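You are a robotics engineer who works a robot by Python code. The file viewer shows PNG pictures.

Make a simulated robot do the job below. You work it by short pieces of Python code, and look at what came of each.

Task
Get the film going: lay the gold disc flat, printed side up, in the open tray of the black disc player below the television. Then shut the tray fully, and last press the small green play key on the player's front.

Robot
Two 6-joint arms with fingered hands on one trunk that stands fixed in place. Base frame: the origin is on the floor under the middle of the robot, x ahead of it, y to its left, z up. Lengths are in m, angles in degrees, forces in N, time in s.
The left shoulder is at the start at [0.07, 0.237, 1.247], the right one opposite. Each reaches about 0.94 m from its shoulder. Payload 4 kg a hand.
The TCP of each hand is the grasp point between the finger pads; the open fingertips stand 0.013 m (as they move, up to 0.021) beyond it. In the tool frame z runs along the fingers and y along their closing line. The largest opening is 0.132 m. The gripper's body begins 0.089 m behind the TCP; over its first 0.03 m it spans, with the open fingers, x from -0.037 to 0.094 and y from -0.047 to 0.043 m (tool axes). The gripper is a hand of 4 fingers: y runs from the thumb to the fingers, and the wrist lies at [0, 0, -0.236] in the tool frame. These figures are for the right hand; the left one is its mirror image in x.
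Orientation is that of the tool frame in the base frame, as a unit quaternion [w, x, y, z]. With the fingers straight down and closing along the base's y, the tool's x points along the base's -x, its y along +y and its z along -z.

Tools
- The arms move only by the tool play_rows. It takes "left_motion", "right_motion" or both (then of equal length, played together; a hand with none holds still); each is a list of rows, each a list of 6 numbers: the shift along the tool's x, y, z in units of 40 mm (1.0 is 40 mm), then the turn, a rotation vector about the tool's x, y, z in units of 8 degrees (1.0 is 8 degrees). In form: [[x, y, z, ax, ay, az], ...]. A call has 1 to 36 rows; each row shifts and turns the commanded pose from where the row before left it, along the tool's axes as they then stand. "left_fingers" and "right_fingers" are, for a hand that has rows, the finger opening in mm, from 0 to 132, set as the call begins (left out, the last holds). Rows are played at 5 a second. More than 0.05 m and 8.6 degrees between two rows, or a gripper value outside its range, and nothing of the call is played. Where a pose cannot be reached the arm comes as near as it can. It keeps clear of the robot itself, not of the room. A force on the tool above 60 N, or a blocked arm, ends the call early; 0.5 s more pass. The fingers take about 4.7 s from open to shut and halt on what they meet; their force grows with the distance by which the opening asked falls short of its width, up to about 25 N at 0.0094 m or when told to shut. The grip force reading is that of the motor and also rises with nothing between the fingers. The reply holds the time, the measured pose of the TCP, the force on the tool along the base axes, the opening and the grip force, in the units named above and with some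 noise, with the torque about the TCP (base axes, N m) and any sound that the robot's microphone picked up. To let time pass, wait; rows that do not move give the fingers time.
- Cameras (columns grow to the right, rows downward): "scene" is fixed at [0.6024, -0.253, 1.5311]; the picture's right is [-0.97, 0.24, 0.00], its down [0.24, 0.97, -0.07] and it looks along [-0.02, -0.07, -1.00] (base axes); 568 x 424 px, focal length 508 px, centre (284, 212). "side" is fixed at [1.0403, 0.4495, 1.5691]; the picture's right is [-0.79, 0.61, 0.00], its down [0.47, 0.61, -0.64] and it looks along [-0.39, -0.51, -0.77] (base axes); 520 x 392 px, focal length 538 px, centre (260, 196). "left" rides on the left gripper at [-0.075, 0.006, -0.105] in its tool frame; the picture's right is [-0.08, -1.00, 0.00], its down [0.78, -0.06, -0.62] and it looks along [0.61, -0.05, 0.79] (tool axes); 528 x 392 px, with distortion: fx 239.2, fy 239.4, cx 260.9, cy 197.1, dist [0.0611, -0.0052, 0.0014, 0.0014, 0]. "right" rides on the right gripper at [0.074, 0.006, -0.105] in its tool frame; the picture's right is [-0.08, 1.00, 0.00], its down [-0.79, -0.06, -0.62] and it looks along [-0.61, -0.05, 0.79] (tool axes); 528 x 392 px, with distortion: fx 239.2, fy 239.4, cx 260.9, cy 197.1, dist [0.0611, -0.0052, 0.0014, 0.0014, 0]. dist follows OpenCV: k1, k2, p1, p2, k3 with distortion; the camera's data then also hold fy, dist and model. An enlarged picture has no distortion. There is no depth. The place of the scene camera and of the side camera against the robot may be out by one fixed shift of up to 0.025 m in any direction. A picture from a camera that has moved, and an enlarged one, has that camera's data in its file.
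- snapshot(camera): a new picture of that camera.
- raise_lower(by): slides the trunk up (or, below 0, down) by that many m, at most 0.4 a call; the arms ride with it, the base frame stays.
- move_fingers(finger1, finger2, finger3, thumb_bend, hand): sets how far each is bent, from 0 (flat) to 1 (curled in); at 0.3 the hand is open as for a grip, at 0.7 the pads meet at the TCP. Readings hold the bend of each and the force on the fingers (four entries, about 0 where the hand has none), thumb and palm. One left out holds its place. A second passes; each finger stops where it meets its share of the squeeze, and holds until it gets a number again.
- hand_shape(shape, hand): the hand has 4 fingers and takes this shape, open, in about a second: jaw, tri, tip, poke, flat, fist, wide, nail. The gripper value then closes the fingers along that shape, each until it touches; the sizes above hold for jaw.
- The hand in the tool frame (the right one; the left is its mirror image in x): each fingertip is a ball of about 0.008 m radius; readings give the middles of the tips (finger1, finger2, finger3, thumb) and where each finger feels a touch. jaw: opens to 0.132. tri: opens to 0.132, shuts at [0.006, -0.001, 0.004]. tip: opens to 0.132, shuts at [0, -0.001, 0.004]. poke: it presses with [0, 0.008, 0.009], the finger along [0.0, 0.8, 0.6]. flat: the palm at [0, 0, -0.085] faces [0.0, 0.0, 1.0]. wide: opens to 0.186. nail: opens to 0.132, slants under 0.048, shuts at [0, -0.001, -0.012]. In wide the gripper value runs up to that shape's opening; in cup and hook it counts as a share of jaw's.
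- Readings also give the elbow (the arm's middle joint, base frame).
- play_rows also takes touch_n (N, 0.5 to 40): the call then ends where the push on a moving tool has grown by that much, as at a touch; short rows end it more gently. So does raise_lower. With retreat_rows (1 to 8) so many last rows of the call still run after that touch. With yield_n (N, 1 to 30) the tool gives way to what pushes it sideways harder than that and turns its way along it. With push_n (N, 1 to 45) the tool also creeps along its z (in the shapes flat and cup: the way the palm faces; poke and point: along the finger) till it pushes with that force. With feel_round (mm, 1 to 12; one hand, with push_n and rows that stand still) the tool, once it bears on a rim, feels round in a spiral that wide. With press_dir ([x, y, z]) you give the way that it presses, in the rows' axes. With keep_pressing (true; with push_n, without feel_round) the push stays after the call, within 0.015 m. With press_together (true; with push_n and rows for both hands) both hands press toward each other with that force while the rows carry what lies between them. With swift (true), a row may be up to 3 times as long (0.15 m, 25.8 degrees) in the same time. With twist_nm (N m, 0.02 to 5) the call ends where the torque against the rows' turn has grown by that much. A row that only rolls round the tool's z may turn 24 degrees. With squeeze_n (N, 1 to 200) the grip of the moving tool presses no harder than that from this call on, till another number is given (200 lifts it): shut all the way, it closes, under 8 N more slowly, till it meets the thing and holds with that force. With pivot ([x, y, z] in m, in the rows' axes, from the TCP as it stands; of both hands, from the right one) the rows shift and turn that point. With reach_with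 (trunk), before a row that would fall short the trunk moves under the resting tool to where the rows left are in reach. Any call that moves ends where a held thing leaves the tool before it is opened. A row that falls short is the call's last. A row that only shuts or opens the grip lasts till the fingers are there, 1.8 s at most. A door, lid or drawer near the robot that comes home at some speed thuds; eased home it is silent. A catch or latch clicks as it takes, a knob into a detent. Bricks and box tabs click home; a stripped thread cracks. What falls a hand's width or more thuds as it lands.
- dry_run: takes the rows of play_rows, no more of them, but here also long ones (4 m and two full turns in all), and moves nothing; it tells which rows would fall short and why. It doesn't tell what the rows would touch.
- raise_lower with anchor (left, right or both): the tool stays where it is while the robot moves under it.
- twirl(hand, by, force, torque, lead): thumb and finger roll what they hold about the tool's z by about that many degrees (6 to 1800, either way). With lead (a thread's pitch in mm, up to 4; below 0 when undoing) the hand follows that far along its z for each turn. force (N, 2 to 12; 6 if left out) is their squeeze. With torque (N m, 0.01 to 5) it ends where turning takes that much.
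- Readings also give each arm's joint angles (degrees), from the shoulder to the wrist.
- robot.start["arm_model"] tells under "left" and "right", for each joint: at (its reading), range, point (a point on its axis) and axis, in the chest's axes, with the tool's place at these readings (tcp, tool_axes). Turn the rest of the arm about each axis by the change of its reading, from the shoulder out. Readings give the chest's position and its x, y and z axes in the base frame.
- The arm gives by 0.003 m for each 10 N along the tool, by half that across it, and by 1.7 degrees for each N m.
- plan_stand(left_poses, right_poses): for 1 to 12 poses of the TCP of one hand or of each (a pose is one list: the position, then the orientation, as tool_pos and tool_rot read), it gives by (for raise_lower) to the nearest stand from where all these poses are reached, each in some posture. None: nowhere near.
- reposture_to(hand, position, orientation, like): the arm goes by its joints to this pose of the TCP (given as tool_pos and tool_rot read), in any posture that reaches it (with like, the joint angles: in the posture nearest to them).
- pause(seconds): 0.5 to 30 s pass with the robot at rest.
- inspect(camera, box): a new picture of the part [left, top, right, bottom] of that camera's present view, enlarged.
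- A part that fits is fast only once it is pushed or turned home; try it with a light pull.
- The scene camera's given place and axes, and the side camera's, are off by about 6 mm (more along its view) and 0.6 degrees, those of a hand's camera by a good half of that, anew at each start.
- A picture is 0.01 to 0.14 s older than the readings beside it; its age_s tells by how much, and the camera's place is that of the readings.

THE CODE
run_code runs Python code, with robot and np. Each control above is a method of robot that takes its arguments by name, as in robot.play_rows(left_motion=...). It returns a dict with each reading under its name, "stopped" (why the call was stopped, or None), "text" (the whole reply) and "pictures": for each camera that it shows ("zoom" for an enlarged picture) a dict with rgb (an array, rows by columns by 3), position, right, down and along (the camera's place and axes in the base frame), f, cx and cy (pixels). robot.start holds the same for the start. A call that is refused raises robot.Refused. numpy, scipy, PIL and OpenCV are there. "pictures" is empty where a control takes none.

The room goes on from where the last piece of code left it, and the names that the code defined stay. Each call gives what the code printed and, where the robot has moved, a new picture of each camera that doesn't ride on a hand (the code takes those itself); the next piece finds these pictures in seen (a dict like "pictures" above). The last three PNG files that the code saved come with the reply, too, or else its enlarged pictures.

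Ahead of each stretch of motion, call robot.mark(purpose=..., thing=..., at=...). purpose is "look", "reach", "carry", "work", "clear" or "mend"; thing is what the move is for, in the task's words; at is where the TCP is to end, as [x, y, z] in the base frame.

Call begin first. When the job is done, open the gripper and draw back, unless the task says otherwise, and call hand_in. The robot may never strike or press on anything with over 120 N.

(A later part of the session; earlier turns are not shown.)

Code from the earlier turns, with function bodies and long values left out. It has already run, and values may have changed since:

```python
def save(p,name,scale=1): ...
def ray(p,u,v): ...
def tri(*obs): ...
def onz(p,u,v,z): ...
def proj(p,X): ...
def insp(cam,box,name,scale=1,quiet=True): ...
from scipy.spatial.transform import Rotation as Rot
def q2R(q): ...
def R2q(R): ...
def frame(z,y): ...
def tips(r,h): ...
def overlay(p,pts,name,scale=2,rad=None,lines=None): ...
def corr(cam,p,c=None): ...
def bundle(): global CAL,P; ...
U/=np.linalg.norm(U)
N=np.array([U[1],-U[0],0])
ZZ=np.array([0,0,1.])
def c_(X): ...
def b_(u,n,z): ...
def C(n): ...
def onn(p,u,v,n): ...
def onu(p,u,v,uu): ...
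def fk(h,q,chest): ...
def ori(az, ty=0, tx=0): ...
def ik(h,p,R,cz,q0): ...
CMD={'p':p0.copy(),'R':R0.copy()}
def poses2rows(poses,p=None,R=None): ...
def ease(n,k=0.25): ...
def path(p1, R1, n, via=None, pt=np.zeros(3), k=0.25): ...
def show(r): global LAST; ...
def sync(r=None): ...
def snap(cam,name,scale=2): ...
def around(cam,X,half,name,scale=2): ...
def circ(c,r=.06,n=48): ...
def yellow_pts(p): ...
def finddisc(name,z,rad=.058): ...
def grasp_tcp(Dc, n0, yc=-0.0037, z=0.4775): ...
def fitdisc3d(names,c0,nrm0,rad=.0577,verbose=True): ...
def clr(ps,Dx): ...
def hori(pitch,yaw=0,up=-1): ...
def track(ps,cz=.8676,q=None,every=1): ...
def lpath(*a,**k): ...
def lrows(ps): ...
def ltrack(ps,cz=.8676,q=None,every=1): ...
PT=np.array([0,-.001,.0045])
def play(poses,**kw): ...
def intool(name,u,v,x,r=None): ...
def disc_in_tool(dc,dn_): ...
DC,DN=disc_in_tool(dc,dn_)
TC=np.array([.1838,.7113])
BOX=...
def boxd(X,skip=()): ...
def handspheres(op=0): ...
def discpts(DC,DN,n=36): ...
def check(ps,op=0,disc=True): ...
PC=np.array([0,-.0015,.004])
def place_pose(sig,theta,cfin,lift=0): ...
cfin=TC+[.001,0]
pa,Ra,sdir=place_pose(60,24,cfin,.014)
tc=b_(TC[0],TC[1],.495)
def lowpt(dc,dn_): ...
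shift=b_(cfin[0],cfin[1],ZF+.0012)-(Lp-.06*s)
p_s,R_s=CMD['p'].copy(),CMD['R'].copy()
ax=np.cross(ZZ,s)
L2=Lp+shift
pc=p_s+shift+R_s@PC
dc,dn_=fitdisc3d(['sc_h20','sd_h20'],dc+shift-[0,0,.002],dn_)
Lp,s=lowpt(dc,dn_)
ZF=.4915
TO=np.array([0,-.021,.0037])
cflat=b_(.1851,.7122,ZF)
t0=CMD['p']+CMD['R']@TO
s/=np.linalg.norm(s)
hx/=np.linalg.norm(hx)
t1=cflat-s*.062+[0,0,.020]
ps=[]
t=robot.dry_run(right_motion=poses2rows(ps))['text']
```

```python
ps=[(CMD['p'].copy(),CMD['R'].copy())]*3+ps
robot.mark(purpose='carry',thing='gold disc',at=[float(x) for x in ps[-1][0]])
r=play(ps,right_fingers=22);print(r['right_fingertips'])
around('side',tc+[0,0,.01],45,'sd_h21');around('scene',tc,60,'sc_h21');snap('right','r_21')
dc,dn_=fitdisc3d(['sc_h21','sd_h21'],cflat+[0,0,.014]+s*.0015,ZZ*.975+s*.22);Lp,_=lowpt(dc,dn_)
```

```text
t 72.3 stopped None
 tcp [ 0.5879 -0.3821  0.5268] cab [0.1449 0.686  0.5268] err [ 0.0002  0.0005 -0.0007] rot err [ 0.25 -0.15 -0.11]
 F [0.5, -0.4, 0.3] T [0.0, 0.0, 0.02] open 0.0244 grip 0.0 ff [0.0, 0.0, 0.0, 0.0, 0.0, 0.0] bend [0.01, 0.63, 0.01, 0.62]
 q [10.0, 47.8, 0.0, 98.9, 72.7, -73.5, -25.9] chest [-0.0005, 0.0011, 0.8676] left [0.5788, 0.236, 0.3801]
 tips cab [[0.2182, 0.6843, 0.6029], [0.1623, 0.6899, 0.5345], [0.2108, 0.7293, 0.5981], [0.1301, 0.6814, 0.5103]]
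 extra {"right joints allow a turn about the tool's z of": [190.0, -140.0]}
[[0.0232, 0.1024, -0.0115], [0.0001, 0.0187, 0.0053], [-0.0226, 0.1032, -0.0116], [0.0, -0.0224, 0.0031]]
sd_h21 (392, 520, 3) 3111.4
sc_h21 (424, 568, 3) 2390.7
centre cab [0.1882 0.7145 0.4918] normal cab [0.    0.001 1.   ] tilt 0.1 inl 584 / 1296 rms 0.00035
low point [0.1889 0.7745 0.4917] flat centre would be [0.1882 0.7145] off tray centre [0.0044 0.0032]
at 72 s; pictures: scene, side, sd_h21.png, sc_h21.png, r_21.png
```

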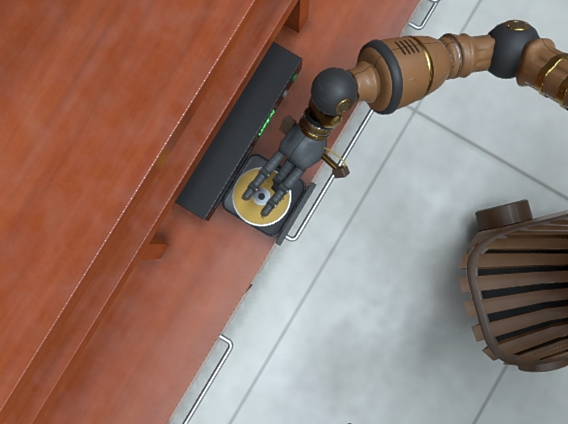

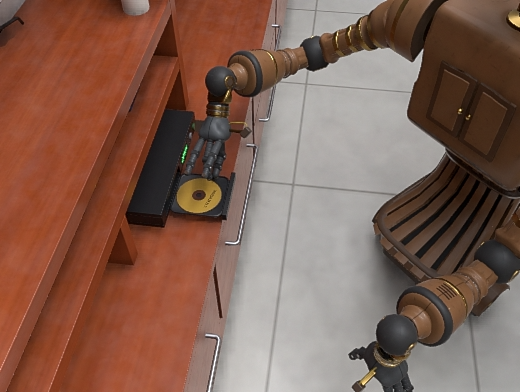

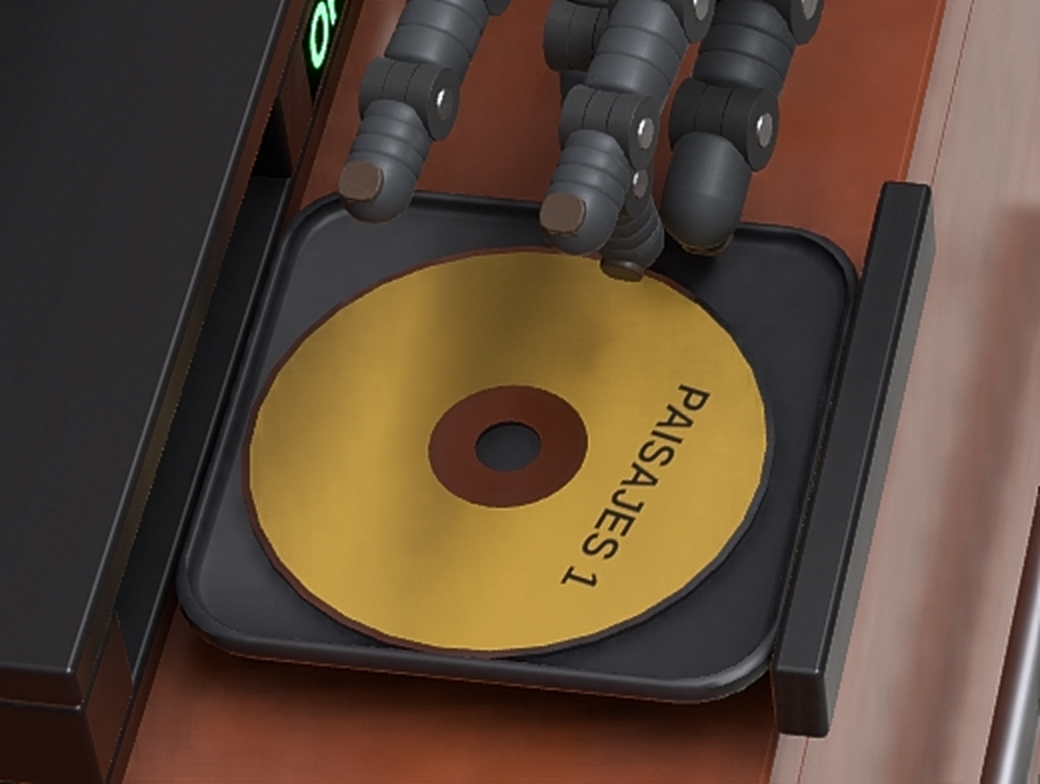

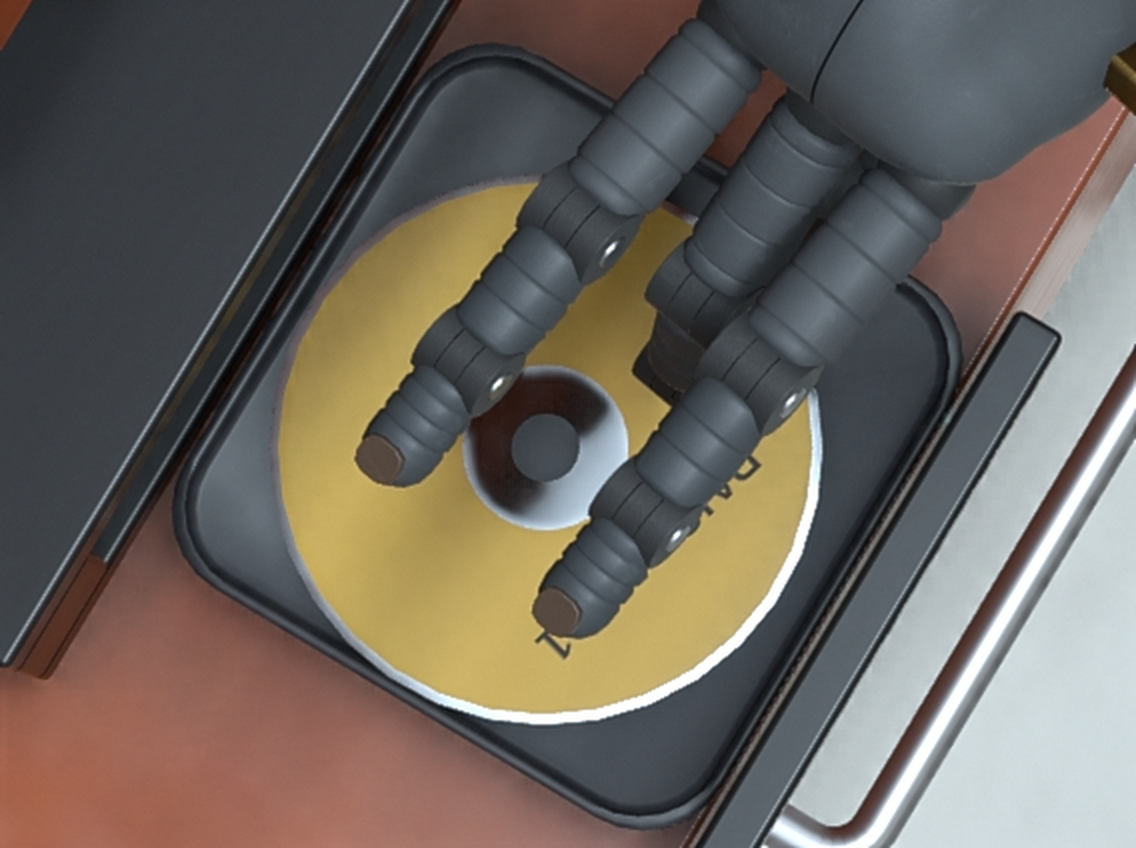

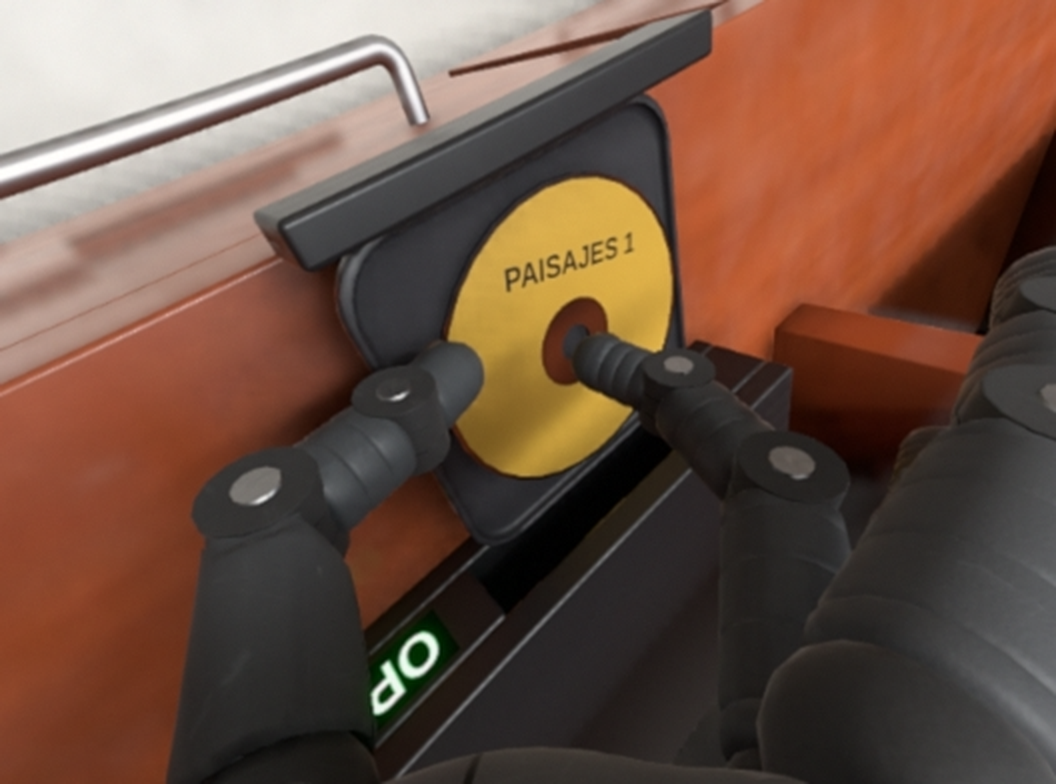

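```python
insp('right',[270,70,380,180],'r_21z',2)
Rq=hori(35,22,1)
ps=path(b_(.176,.585,.505),Rq,16,via=[b_(.135,.675,.575),b_(.15,.575,.575)],k=.3)
check(ps,op=26,disc=False);track(ps+[(b_(.184,.76,.503),Rq),(b_(-.056,.76,.503),Rq)],every=4)
t=robot.dry_run(right_motion=poses2rows(ps))['text'];print(t)
assert t.startswith('every') and min(boxd(p+R@c)[0]-rr for p,R in ps for c,rr,nm in handspheres(26))>.006
robot.mark(purpose='reach',thing='tray of the disc player',at=[float(x) for x in b_(.184,.615,.503)])
r=play(ps)
if r['stopped'] is None:
    r=robot.hand_shape(shape='poke',hand='right');show(r);print(r['right_fingertips'])
around('side',b_(.18,.63,.52),60,'sd_h22');around('scene',b_(.18,.65,.5),80,'sc_h22');snap('right','r_22')
```

```text
r_21z (393, 528, 3) 867.7
0 (0.0085, 'nail', 'floor') None
1 (0.0126, 'nail', 'rimR') None
2 (0.0174, 'nail', 'rimR') None
3 (0.0218, 'nail', 'plate') None
4 (0.0183, 'nail', 'plate') None
5 (0.0192, 'nail', 'plate') None
6 (0.0204, 'nail', 'plate') None
7 (0.0209, 'nail', 'plate') None
8 (0.0249, 'nail', 'plate') None
9 (0.0313, 'nail', 'plate') None
10 (0.0382, 'nail', 'plate') None
11 (0.0432, 'ttip', 'plate') None
12 (0.0464, 'ttip', 'plate') None
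13 (0.0475, 'ttip', 'plate') None
14 (0.0473, 'ttip', 'plate') None
15 (0.0468, 'ttip', 'plate') None
   0 [  9.  49.   0. 100.  72. -72. -24.] 0.0 elbow [ 0.14 -0.5   0.64] wrist cab [-0.01  0.68  0.71]
   4 [ -0.  55.   0. 115.  60. -61.   2.] 0.0 elbow [ 0.1  -0.53  0.66] wrist cab [-0.01  0.6   0.73]
   8 [ -5.  39.   0. 131.  25. -72.  25.] 0.0 elbow [ 0.08 -0.46  0.59] wrist cab [0.02 0.5  0.72]
   12 [ -9.   2.   0. 131. -13. -72.  16.] 0.0 elbow [ 0.05 -0.25  0.51] wrist cab [0.08 0.42 0.67]
   16 [ 10.  18.   0. 103.  -6. -63.  28.] 0.0 elbow [ 0.16 -0.34  0.54] wrist cab [0.11 0.58 0.64]
   17 [-43.  90.   0. 114.  -8. -46. 111.] 0.0174 elbow [ 0.09 -0.59  0.85] wrist cab [-0.11  0.58  0.63]
every row is in reach
right fingertips at the last pose, as now bent (base frame): [[0.592, -0.286, 0.596], [0.552, -0.294, 0.518], [0.574, -0.329, 0.597], [0.529, -0.284, 0.486]]
t 75.9 stopped None
 tcp [ 0.5373 -0.2875  0.5054] cab [0.1761 0.5834 0.5054] err [-0.0011  0.0012  0.0004] rot err [ 0.2  -0.17 -0.29]
 F [0.8, 0.9, -0.2] T [-0.01, 0.0, 0.0] open 0.0229 grip 0.0 ff [0.0, 0.0, 0.0, 0.1, 0.0, 0.1] bend [0.01, 0.63, 0.01, 0.63]
 q [-9.5, -8.0, 0.0, 127.1, -24.9, -64.3, 17.6] chest [-0.0006, 0.0012, 0.8676] left [0.5788, 0.236, 0.3801]
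 tips cab [[0.2155, 0.6206, 0.596], [0.1817, 0.5973, 0.5177], [0.1731, 0.6379, 0.5966], [0.1724, 0.5755, 0.4872]]
 extra {"right joints allow a turn about the tool's z of": [150.0, -190.0]}
t 77.5 stopped None
 tcp [ 0.5373 -0.2877  0.5055] cab [0.176  0.5835 0.5055] err [-0.0011  0.001   0.0005] rot err [ 0.04 -0.21 -0.18]
 F [-0.1, 0.5, 0.0] T [-0.04, 0.03, 0.0] open 0.0 grip 0.1 ff [0.0, 0.0, 0.0, 0.0, 0.1, 0.0] bend [0.8, 0.77, 0.8, 0.89]
 q [-9.5, -7.9, 0.0, 127.1, -24.8, -64.3, 17.6] chest [-0.0006, 0.0011, 0.8676] left [0.5788, 0.236, 0.3801]
 tips cab [[0.1908, 0.5576, 0.5295], [0.1703, 0.5695, 0.5325], [0.1474, 0.5745, 0.5305], [0.1772, 0.5869, 0.5068]]
[[0.0234, 0.0091, -0.0289], [0.0, 0.0135, -0.0278], [-0.0231, 0.0097, -0.0299], [-0.0001, 0.0031, 0.0022]]
sd_h22 (392, 520, 3) 2333.5
sc_h22 (424, 568, 3) 1793.0
at 78 s; pictures: scene, side, sd_h22.png, sc_h22.png, r_22.png
```

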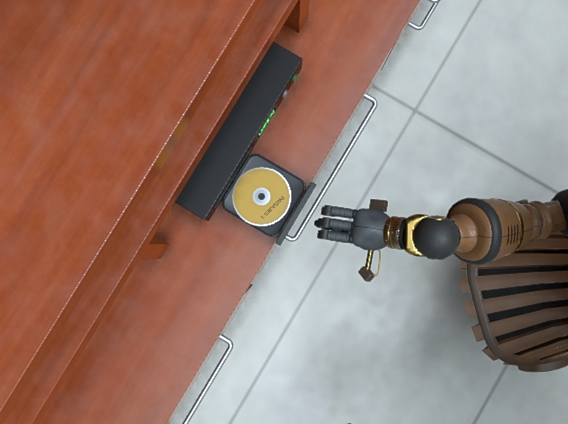

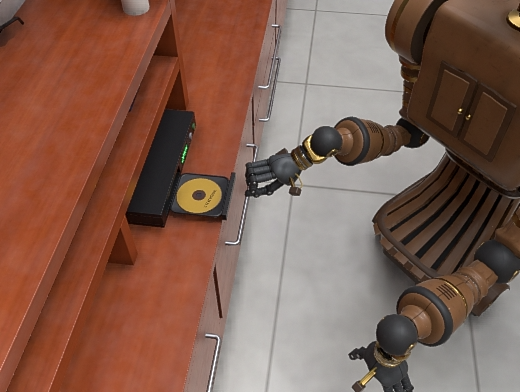

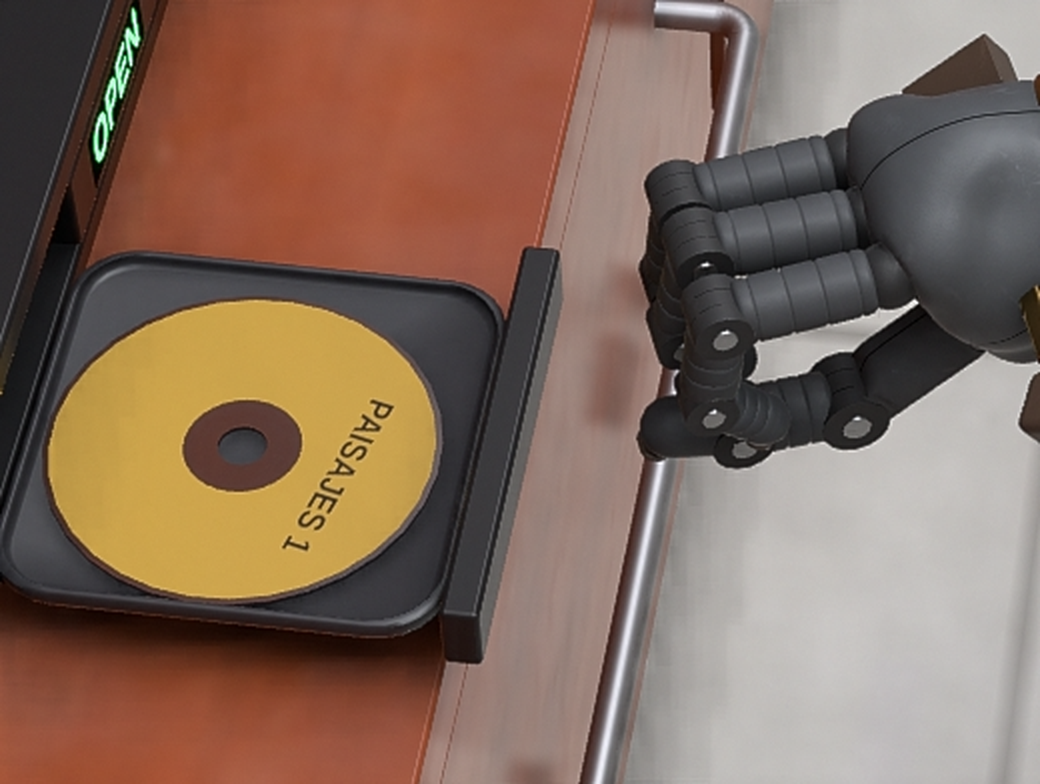

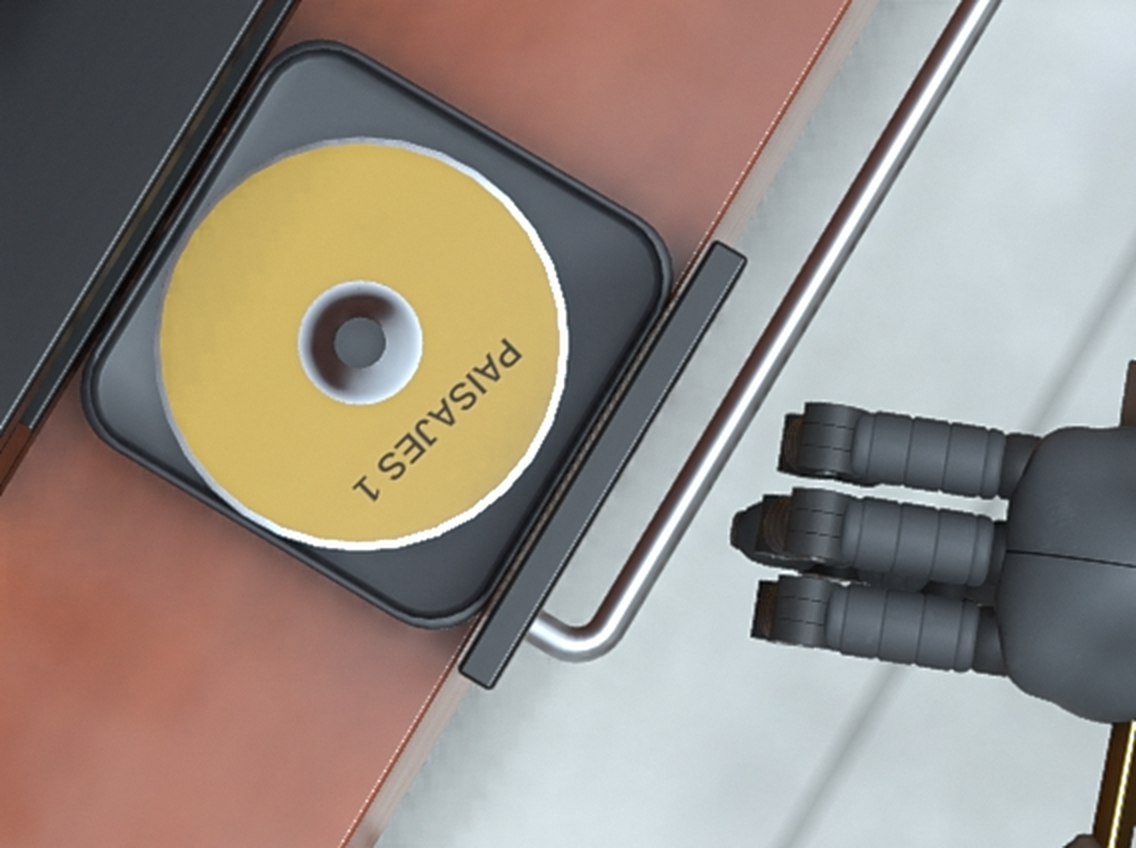

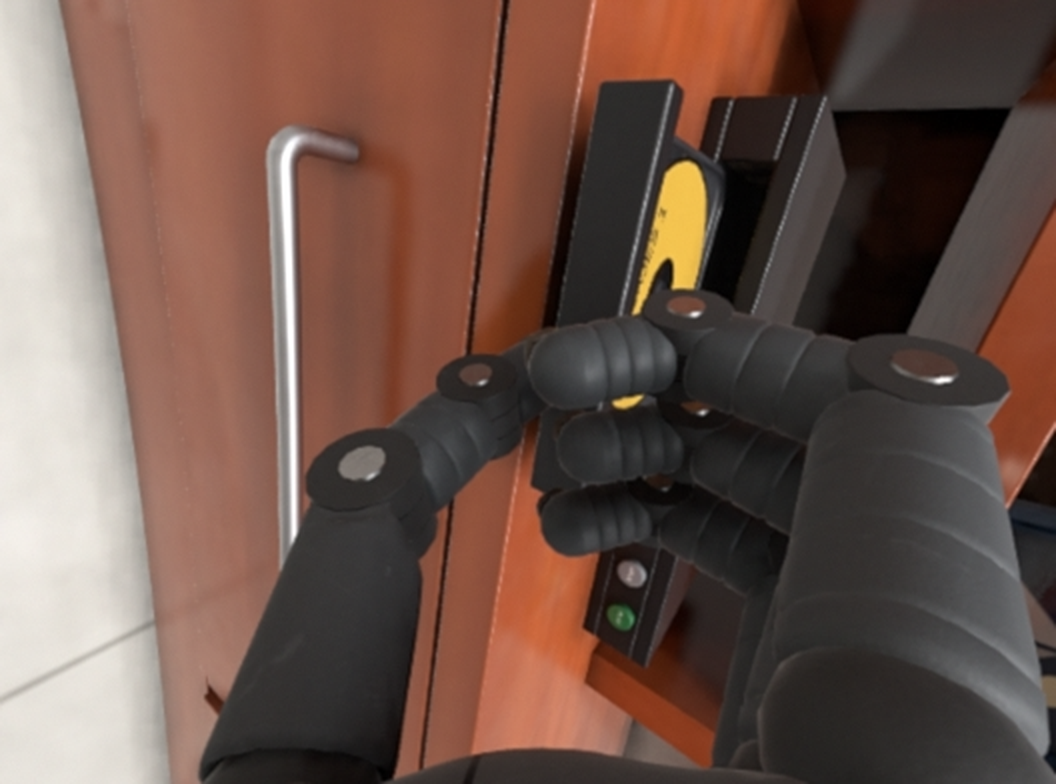

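```python
tj1=intool('r_22',238,187.5,.0115);tj2=intool('r_22',181,231.5,.0125);fj1=intool('r_22',343,153,.033);fj2=intool('r_22',462.5,183,.034)
print(tj1,tj2,fj1,fj2)
tj1[0]=tj2[0]=fj1[0]=fj2[0]=0
PK=np.array([0,.003,.0022])
d=(PK-tj1)/np.linalg.norm(PK-tj1);dor=np.array([0,-d[2],d[1]]);print('thumb dir',d)
def pokespheres():
    L=[(tj1,.0115,'tj1'),((tj1+tj2)/2,.0105,'tm'),(tj2,.013,'tj2'),((tj2+[0,-.03,-.1])/2,.013,'tp')]
    for x in(-.023,0,.023): L+=[(fj1+[x,0,0],.0115,'fj1'),(fj2+[x,0,0],.012,'fj2'),((fj1+fj2)/2+[x,0,0],.01,'fm')]
    return L+[(np.array([0,0,-.115]),.05,'palm'),(np.array([.08,.006,-.105]),.02,'cam'),(np.array([-.05,0,-.12]),.02,'box'),(np.array([0,0,-.236]),.05,'wrist')]
for pitch in(30,35,40,45):
  for yaw in(0,10,20):
    R=hori(pitch,yaw,1);p=b_(.184,.7838-.009,.4995)-R@PK
    print(pitch,yaw,sorted((round(boxd(p+R@c,skip=('plate','floor','rimR','rimL','rimF','rimB'))[0]-rr,4),nm) for c,rr,nm in pokespheres())[:4],'nail',c_(R@(d*.0077+dor*.0092+[-.0055,0,0])))
for yaw in(10,15,20):
    print(yaw,robot.dry_run(right_motion=poses2rows([(b_(.184,.612,.4995),hori(38,yaw,1)),(b_(.184,.775,.4995),hori(38,yaw,1))]))['text'])
for yaw in(-15,-5,5):
    track([(b_(.184,.76,.5),hori(38,15,1)),(b_(.06,.73,.5),hori(38,yaw/2+7,1)),(b_(-.056,.74,.5),hori(38,yaw,1)),(b_(-.056,.775,.5),hori(38,yaw,1))])
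```

```text
[ 0.0115 -0.0121 -0.0126] [ 0.0125 -0.0312 -0.0402] [ 0.033   0.0295 -0.0256] [ 0.034   0.0541 -0.0484]
thumb dir [0.     0.715  0.6992]
30 0 [(0.0075, 'tj2'), (0.0106, 'fj1'), (0.0106, 'fj1'), (0.0106, 'fj1')] nail [-0.0055  0.0099 -0.0068]
30 10 [(0.007, 'fj1'), (0.0075, 'tj2'), (0.0104, 'fj1'), (0.0114, 'tm')] nail [-0.0037  0.0107 -0.0068]
30 20 [(0.0034, 'fj1'), (0.0075, 'tj2'), (0.01, 'fj1'), (0.0114, 'tm')] nail [-0.0018  0.0112 -0.0068]
35 0 [(0.0082, 'fj1'), (0.0082, 'fj1'), (0.0082, 'fj1'), (0.0123, 'tj2')] nail [-0.0055  0.0093 -0.0076]
35 10 [(0.0048, 'fj1'), (0.0081, 'fj1'), (0.0115, 'fj1'), (0.0123, 'tj2')] nail [-0.0038  0.0101 -0.0076]
35 20 [(0.0019, 'fj1'), (0.0078, 'fj1'), (0.0123, 'tj2'), (0.0136, 'tj1')] nail [-0.002   0.0106 -0.0076]
40 0 [(0.0058, 'fj1'), (0.0058, 'fj1'), (0.0058, 'fj1'), (0.0154, 'tj1')] nail [-0.0055  0.0086 -0.0084]
40 10 [(0.0029, 'fj1'), (0.0057, 'fj1'), (0.009, 'fj1'), (0.0154, 'tj1')] nail [-0.0039  0.0094 -0.0084]
40 20 [(0.0007, 'fj1'), (0.0056, 'fj1'), (0.0121, 'fj1'), (0.0154, 'tj1')] nail [-0.0022  0.0099 -0.0084]
45 0 [(0.0036, 'fj1'), (0.0036, 'fj1'), (0.0036, 'fj1'), (0.0173, 'tj1')] nail [-0.0055  0.0078 -0.0091]
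45 10 [(0.0013, 'fj1'), (0.0035, 'fj1'), (0.0064, 'fj1'), (0.0173, 'tj1')] nail [-0.0041  0.0086 -0.0091]
45 20 [(0.0, 'fj1'), (0.0035, 'fj1'), (0.0095, 'fj1'), (0.0173, 'tj1')] nail [-0.0025  0.0092 -0.0091]
10 right hand would fall short: row 1 (row 1: the arm would meet the robot's body; short by 0.018 m and 8.0 degrees; another posture of the arm reaches the last pose; with reach_with the robot looks for a place from which the rows are in reach)
right fingertips at the last pose, as now bent (base frame): [[0.677, -0.389, 0.525], [0.666, -0.409, 0.528], [0.65, -0.426, 0.526], [0.68, -0.419, 0.502]]
15 every row is in reach
right fingertips at the last pose, as now bent (base frame): [[0.674, -0.389, 0.525], [0.665, -0.41, 0.528], [0.65, -0.428, 0.526], [0.681, -0.419, 0.502]]
20 every row is in reach
right fingertips at the last pose, as now bent (base frame): [[0.672, -0.389, 0.525], [0.665, -0.411, 0.528], [0.651, -0.43, 0.526], [0.681, -0.419, 0.502]]
   0 [ 13.  14.   0. 101. -13. -69.  32.] 0.0 elbow [ 0.18 -0.32  0.54] wrist cab [0.14 0.58 0.65]
   1 [  0.  25.   0. 114. -15. -80.  51.] 0.0 elbow [ 0.1  -0.39  0.54] wrist cab [0.06 0.54 0.65]
   2 [ -9.  44.   0. 116.  -6. -87.  75.] 0.0 elbow [ 0.06 -0.49  0.61] wrist cab [-0.01  0.56  0.65]
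   3 [ -5.  45.   0. 110.  -5. -84.  73.] 0.0 elbow [ 0.08 -0.49  0.61] wrist cab [-0.01  0.6   0.65]
   0 [ 13.  14.   0. 101. -13. -69.  32.] 0.0 elbow [ 0.18 -0.32  0.54] wrist cab [0.14 0.58 0.65]
   1 [ -2.  29.   0. 115. -10. -77.  51.] 0.0 elbow [ 0.09 -0.41  0.55] wrist cab [0.05 0.54 0.65]
   2 [-17.  56.   0. 119.   1. -77.  80.] 0.0 elbow [ 0.04 -0.53  0.67] wrist cab [-0.04  0.55  0.65]
   3 [-12.  54.   0. 113.   3. -74.  75.] 0.0 elbow [ 0.06 -0.53  0.66] wrist cab [-0.04  0.59  0.65]
   0 [ 13.  14.   0. 101. -13. -69.  32.] 0.0 elbow [ 0.18 -0.32  0.54] wrist cab [0.14 0.58 0.65]
   1 [ -4.  33.   0. 116.  -4. -73.  50.] 0.0 elbow [ 0.08 -0.43  0.57] wrist cab [0.03 0.55 0.65]
   2 [-28.  72.   0. 120.   5. -64.  91.] 0.0 elbow [ 0.05 -0.58  0.76] wrist cab [-0.07  0.55  0.65]
   3 [-22.  67.   0. 114.   8. -61.  82.] 0.0 elbow [ 0.05 -0.57  0.73] wrist cab [-0.07  0.59  0.65]
at 78 s; pictures: scene, side
```

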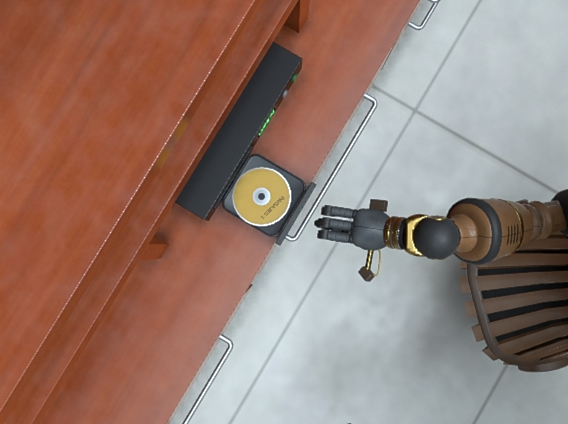

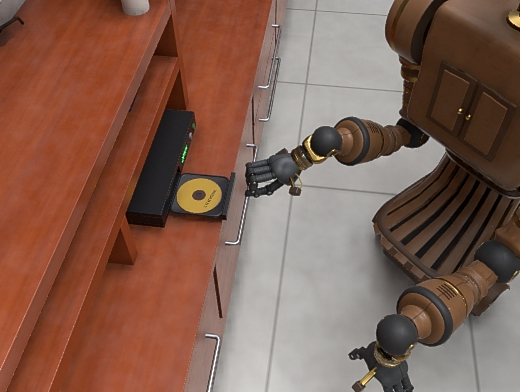

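```python
ps=path(b_(.184,.615,.5035),hori(33,21,1),5,pt=PK,k=.3)
r=play(ps)
Rk=hori(32,4,1)
ps=path(b_(.184,.757,.5035),Rk,24,pt=PK,k=0)
ps+=[(ps[-1][0]+N*.002*(i+1),Rk) for i in range(11)]
t=robot.dry_run(right_motion=poses2rows(ps))['text'];print(t)
assert t.startswith('every')
robot.mark(purpose='work',thing='tray of the disc player',at=[float(x) for x in b_(.184,.773,.5035)-Rk@PK])
r=play(ps,touch_n=9)
print(r['text'][-400:])
around('side',b_(.16,.76,.5),55,'sd_h23');around('scene',b_(.16,.76,.5),65,'sc_h23');snap('right','r_23')
```

```text
t 79.1 stopped None
 tcp [ 0.562  -0.3018  0.5035] cab [0.1835 0.611  0.5035] err [-0.0001  0.0011  0.0013] rot err [ 0.08  0.18 -0.08]
 F [0.2, 0.0, 0.5] T [-0.01, -0.01, 0.0] open 0.0 grip 0.1 ff [0.0, 0.0, 0.0, 0.0, 0.0, 0.1] bend [0.81, 0.8, 0.81, 0.34]
 q [-6.4, -4.4, 0.0, 122.7, -25.0, -62.9, 21.7] chest [-0.0006, 0.0011, 0.8676] left [0.5788, 0.236, 0.3801]
 tips cab [[0.1968, 0.5825, 0.5314], [0.1757, 0.591, 0.5321], [0.154, 0.5992, 0.5304], [0.1843, 0.613, 0.5024]]
 extra {"right joints allow a turn about the tool's z of": [150.0, -190.0]}
every row is in reach
right fingertips at the last pose, as now bent (base frame): [[0.677, -0.386, 0.53], [0.662, -0.404, 0.531], [0.646, -0.421, 0.53], [0.68, -0.419, 0.501]]
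t 87.5 stopped None
 tcp [ 0.6777 -0.4156  0.5031] cab [0.1847 0.7732 0.5031] err [-0.001   0.0023  0.001 ] rot err [0.18 0.28 0.02]
 F [-3.8, 4.1, -0.3] T [0.03, 0.01, -0.06] open 0.0 grip 0.2 ff [0.0, 0.0, 0.0, 0.0, 5.2, 0.1] bend [0.81, 0.8, 0.81, 0.34]
 q [15.8, 7.8, 0.0, 95.4, -29.7, -66.7, 42.5] chest [-0.0006, 0.0013, 0.8676] left [0.5789, 0.2356, 0.3799]
 tips cab [[0.2057, 0.7495, 0.5306], [0.183, 0.7514, 0.5314], [0.1599, 0.7531, 0.5297], [0.1856, 0.7754, 0.5011]]
 extra {'right_touch': [None, None, None, [-0.006, 0.0031, 0.0151]], "right joints allow a turn about the tool's z of": [130.0, -210.0], 'heard': 'thud'}
]
right_touch: [-, -, -, [-0.006, 0.0031, 0.0151]]
right_joint angles: [15.8, 7.8, 0.0, 95.4, -29.7, -66.7, 42.5]
right_elbow: [0.1952, -0.2848, 0.5325]
right joints allow a turn about the tool's z of: [130.0, -210.0]
trunk travel left (down, up): [-0.35, 0.59]
chest position: [-0.0006, 0.0013, 0.8676]
chest axes: [[1.0, -0.0001, -0.0001], [0.0001, 1.0, -0.0003], [0.0001, 0.0003, 1.0]]
heard: thud
sd_h23 (392, 520, 3) 2545.7
sc_h23 (424, 568, 3) 2195.6
at 87 s; pictures: scene, side, sd_h23.png, sc_h23.png, r_23.png
```

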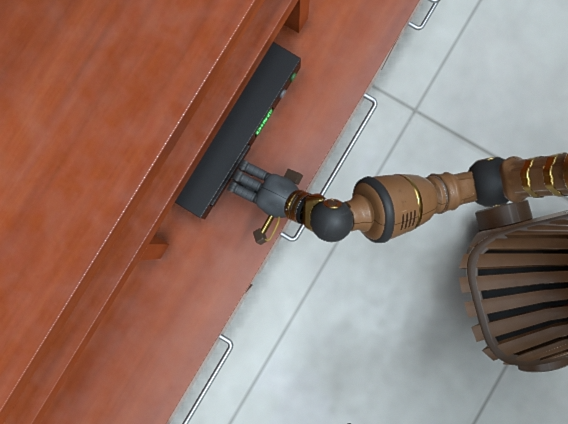

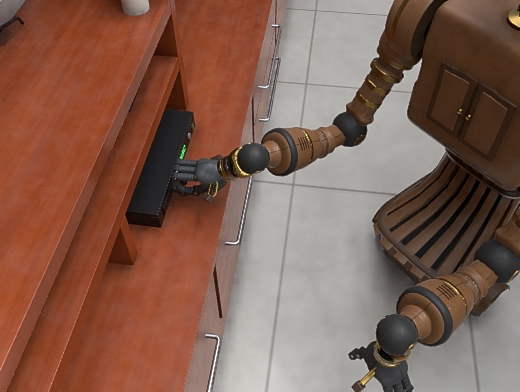

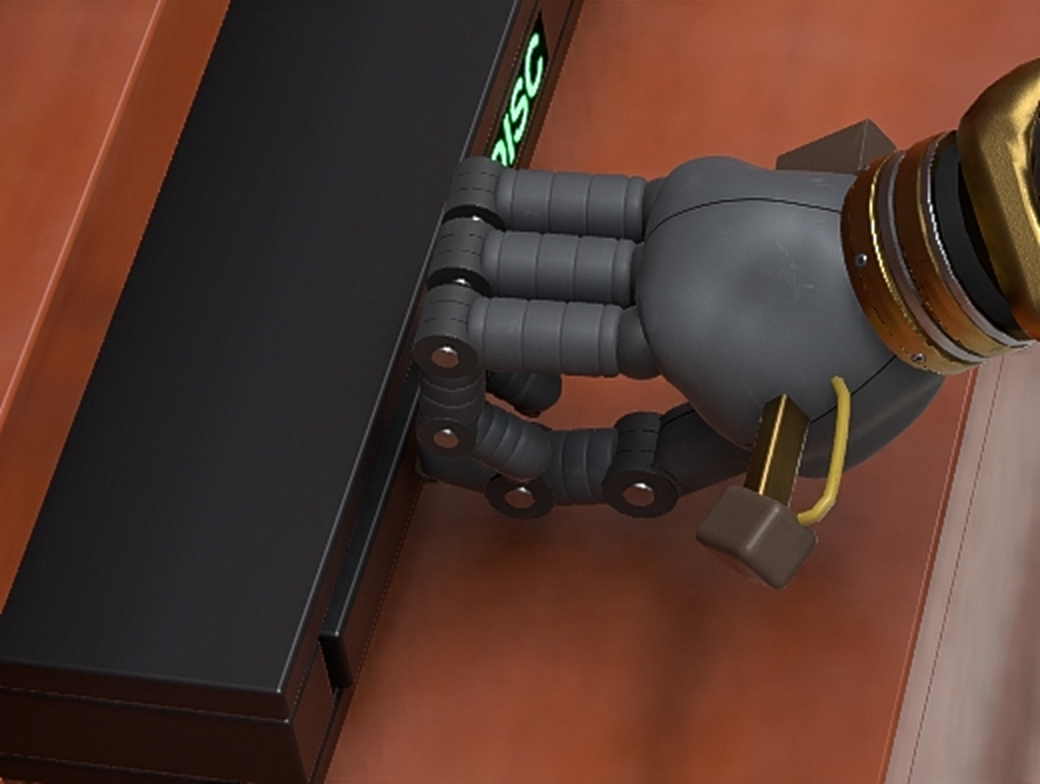

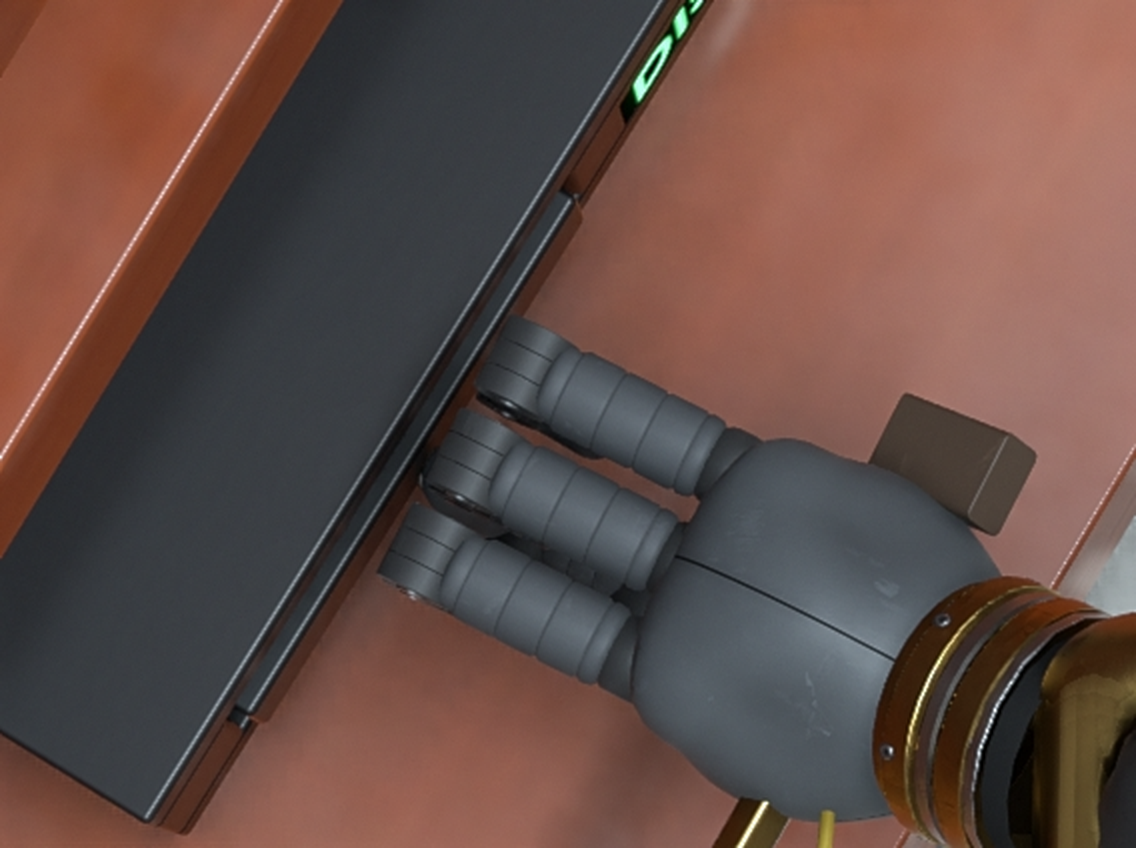

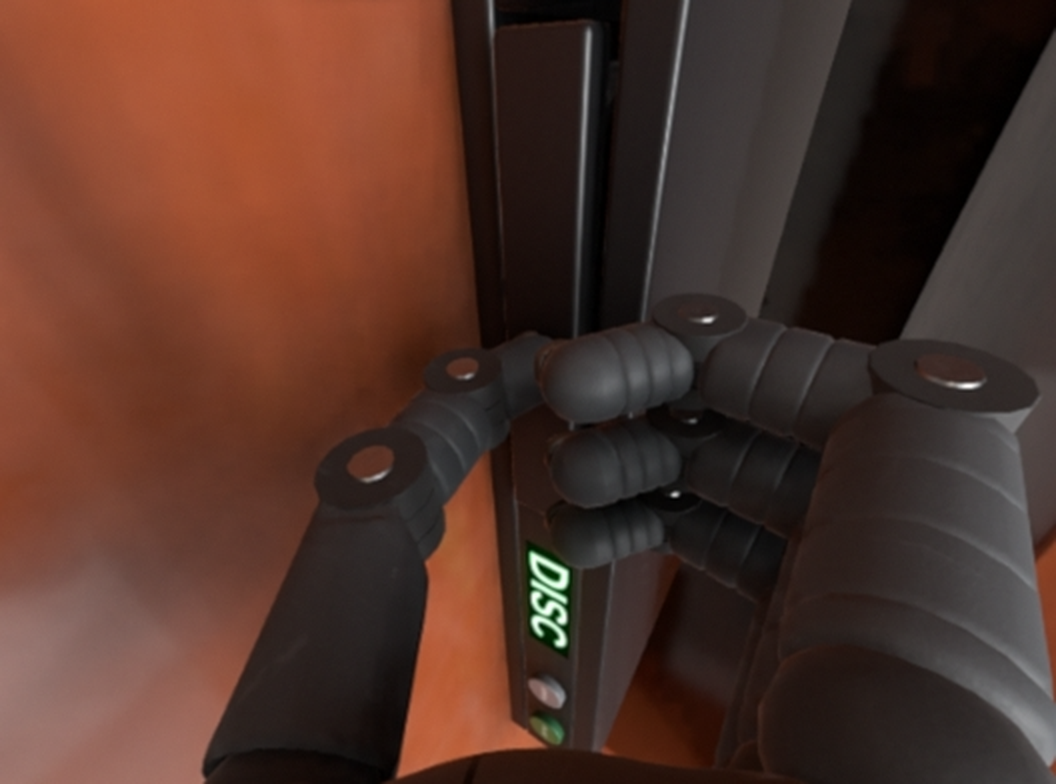

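```python
print('plate corner',c_(tri((C('sc_h23'),250/2,712/2),(C('sd_h23'),337/2,635/2))[0]),'player corner',c_(tri((C('sc_h23'),150/2,822/2),(C('sd_h23'),280/2,692/2))[0]),'was',c_(P['pLt']))
G=c_(P['green']);print(G)
Rg2=hori(32,-7,1)
ps=path(b_(G[0],.753,.5035),Rg2,15,via=[b_(.184,.715,.512),b_(G[0]+.01,.715,.512)],pt=PK,k=.3)
sk=('plate','floor','rimR','rimL','rimF','rimB')
print([min(round(boxd(p+R@c,skip=sk)[0]-rr,3) for c,rr,nm in pokespheres()) for p,R in ps]);print([c_(p+R@PK)[:2].round(3).tolist() for p,R in ps])
t=robot.dry_run(right_motion=poses2rows(ps))['text'];print(t)
assert t.startswith('every')
robot.mark(purpose='reach',thing='green play key',at=[float(x) for x in ps[-1][0]])
r=play(ps)
T24=tips(r,'right')
around('side',P['green'],40,'sd_h24');around('scene',P['green'],50,'sc_h24');snap('right','r_24')
nailp=np.array(r['right_tool_pos'])+q2R(r['right_tool_rot'])@[0,.003,.015];hit=nailp+N*(G[1]-nailp@N);print('nail would hit',c_(hit))
for nme in('sd_h24','sc_h24','r_24'):overlay(C(nme),[P['green'],hit,T24[3]],nme+'.png',2)
```

```text
plate corner [0.2556 0.7889 0.5081] player corner [0.2886 0.7928 0.5252] was [0.2874 0.7837 0.5265]
[-0.0562  0.7782  0.4988]
[0.011, 0.015, 0.016, 0.018, 0.019, 0.019, 0.02, 0.02, 0.019, 0.019, 0.018, 0.016, 0.015, 0.014, 0.013]
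[[0.184, 0.775], [0.181, 0.768], [0.174, 0.758], [0.159, 0.748], [0.138, 0.739], [0.112, 0.733], [0.083, 0.729], [0.053, 0.727], [0.023, 0.728], [-0.004, 0.73], [-0.027, 0.735], [-0.043, 0.741], [-0.052, 0.746], [-0.055, 0.751], [-0.056, 0.753]]
every row is in reach
right fingertips at the last pose, as now bent (base frame): [[0.495, -0.536, 0.53], [0.477, -0.551, 0.531], [0.458, -0.565, 0.53], [0.492, -0.571, 0.501]]
t 90.8 stopped None
 tcp [ 0.4906 -0.5689  0.5023] cab [-0.056   0.7491  0.5023] err [-0.0005  0.0001  0.0002] rot err [ 0.16 -0.17 -0.18]
 F [-0.2, 0.2, 0.1] T [-0.02, -0.02, 0.02] open 0.0 grip 0.0 ff [0.0, 0.0, 0.0, 0.0, 0.0, 0.1] bend [0.81, 0.8, 0.81, 0.34]
 q [-15.3, 48.8, 0.0, 117.2, -9.4, -76.7, 77.9] chest [-0.0005, 0.0011, 0.8676] left [0.5797, 0.2359, 0.3806]
 tips cab [[-0.0309, 0.7298, 0.5298], [-0.0535, 0.7273, 0.5305], [-0.0765, 0.7244, 0.5287], [-0.0563, 0.7517, 0.5008]]
 extra {"right joints allow a turn about the tool's z of": [90.0, -250.0]}
sd_h24 (392, 520, 3) 3500.3
sc_h24 (424, 568, 3) 2868.9
nail would hit [-0.0578  0.7782  0.4969]
at 91 s; pictures: scene, side, sd_h24.png, sc_h24.png, r_24.png
```

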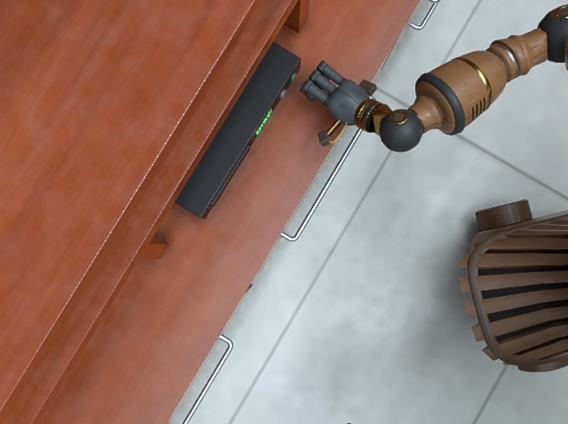

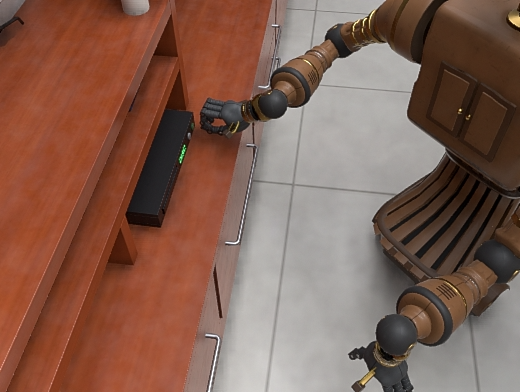

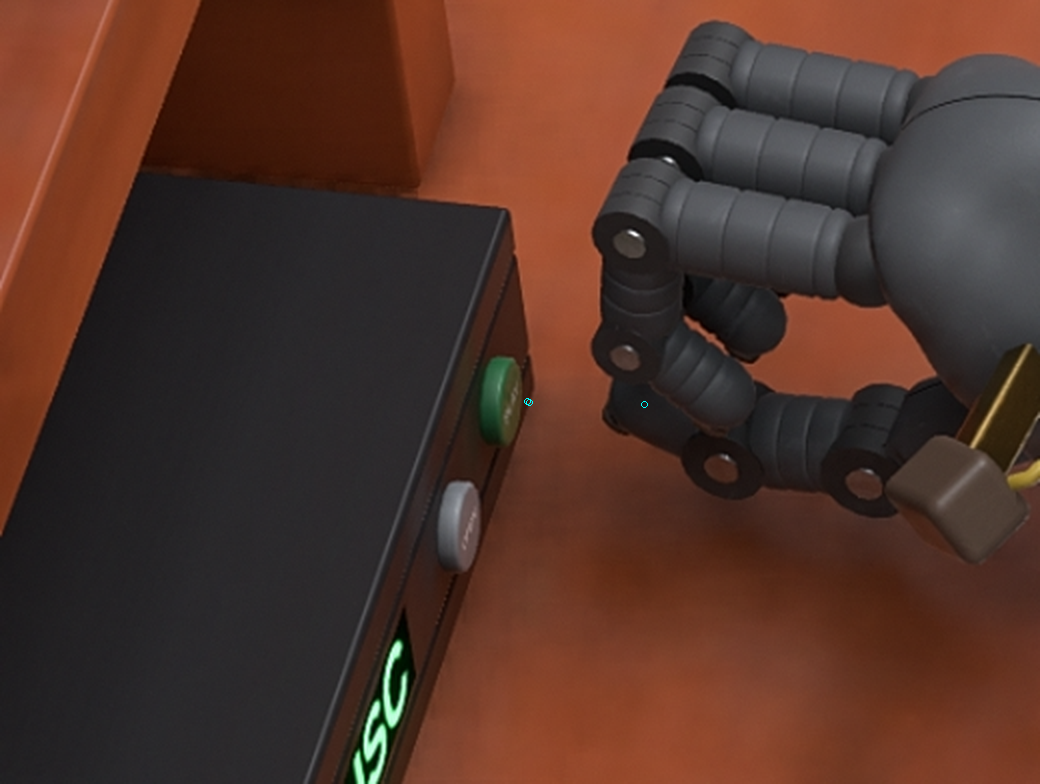

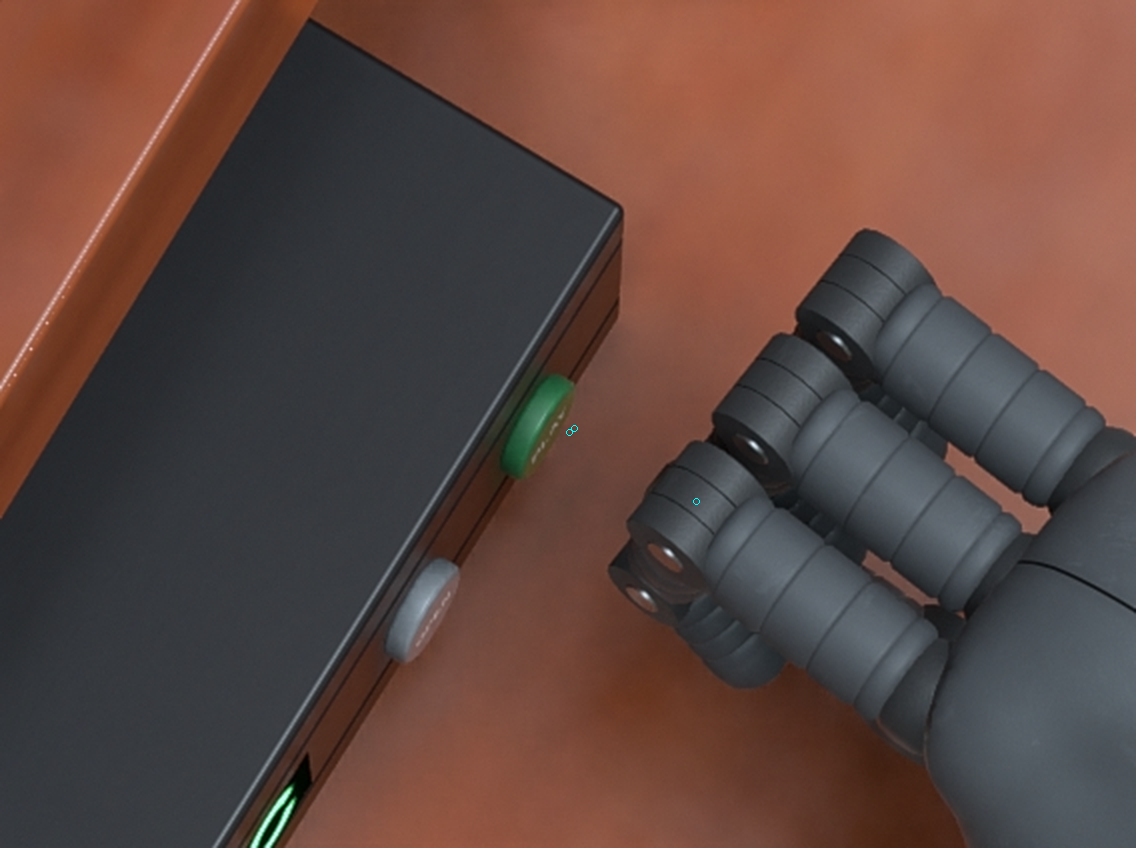

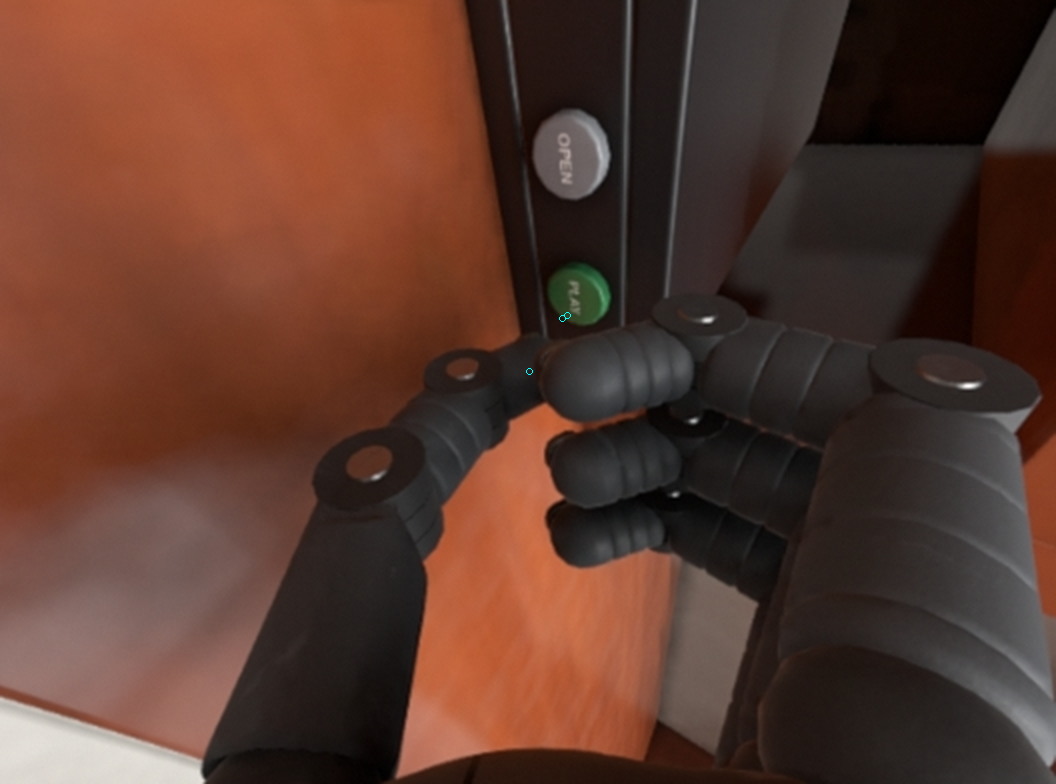

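```python
G2,e=tri((C('sc_h24'),551/2,433/2),(C('sd_h24'),512/2,404/2),(C('r_24'),574/2,297/2));print('green now',c_(G2),e)
print('R corner',c_(tri((C('sc_h24'),622/2,207/2),(C('sd_h24'),508/2,210/2))[0]))
around('scene',b_(.19,.785,.5),55,'sc_h25');around('side',b_(.19,.785,.5),50,'sd_h25')
```

```text
green now [-0.0531  0.7813  0.4999] [0.001035722768587393, 0.0005231659267239605, 0.0015282136127955641]
R corner [-0.088   0.7867  0.5256]
sc_h25 (424, 568, 3) 2592.4
sd_h25 (392, 520, 3) 2800.2
at 91 s; pictures: sc_h25.png, sd_h25.png
```

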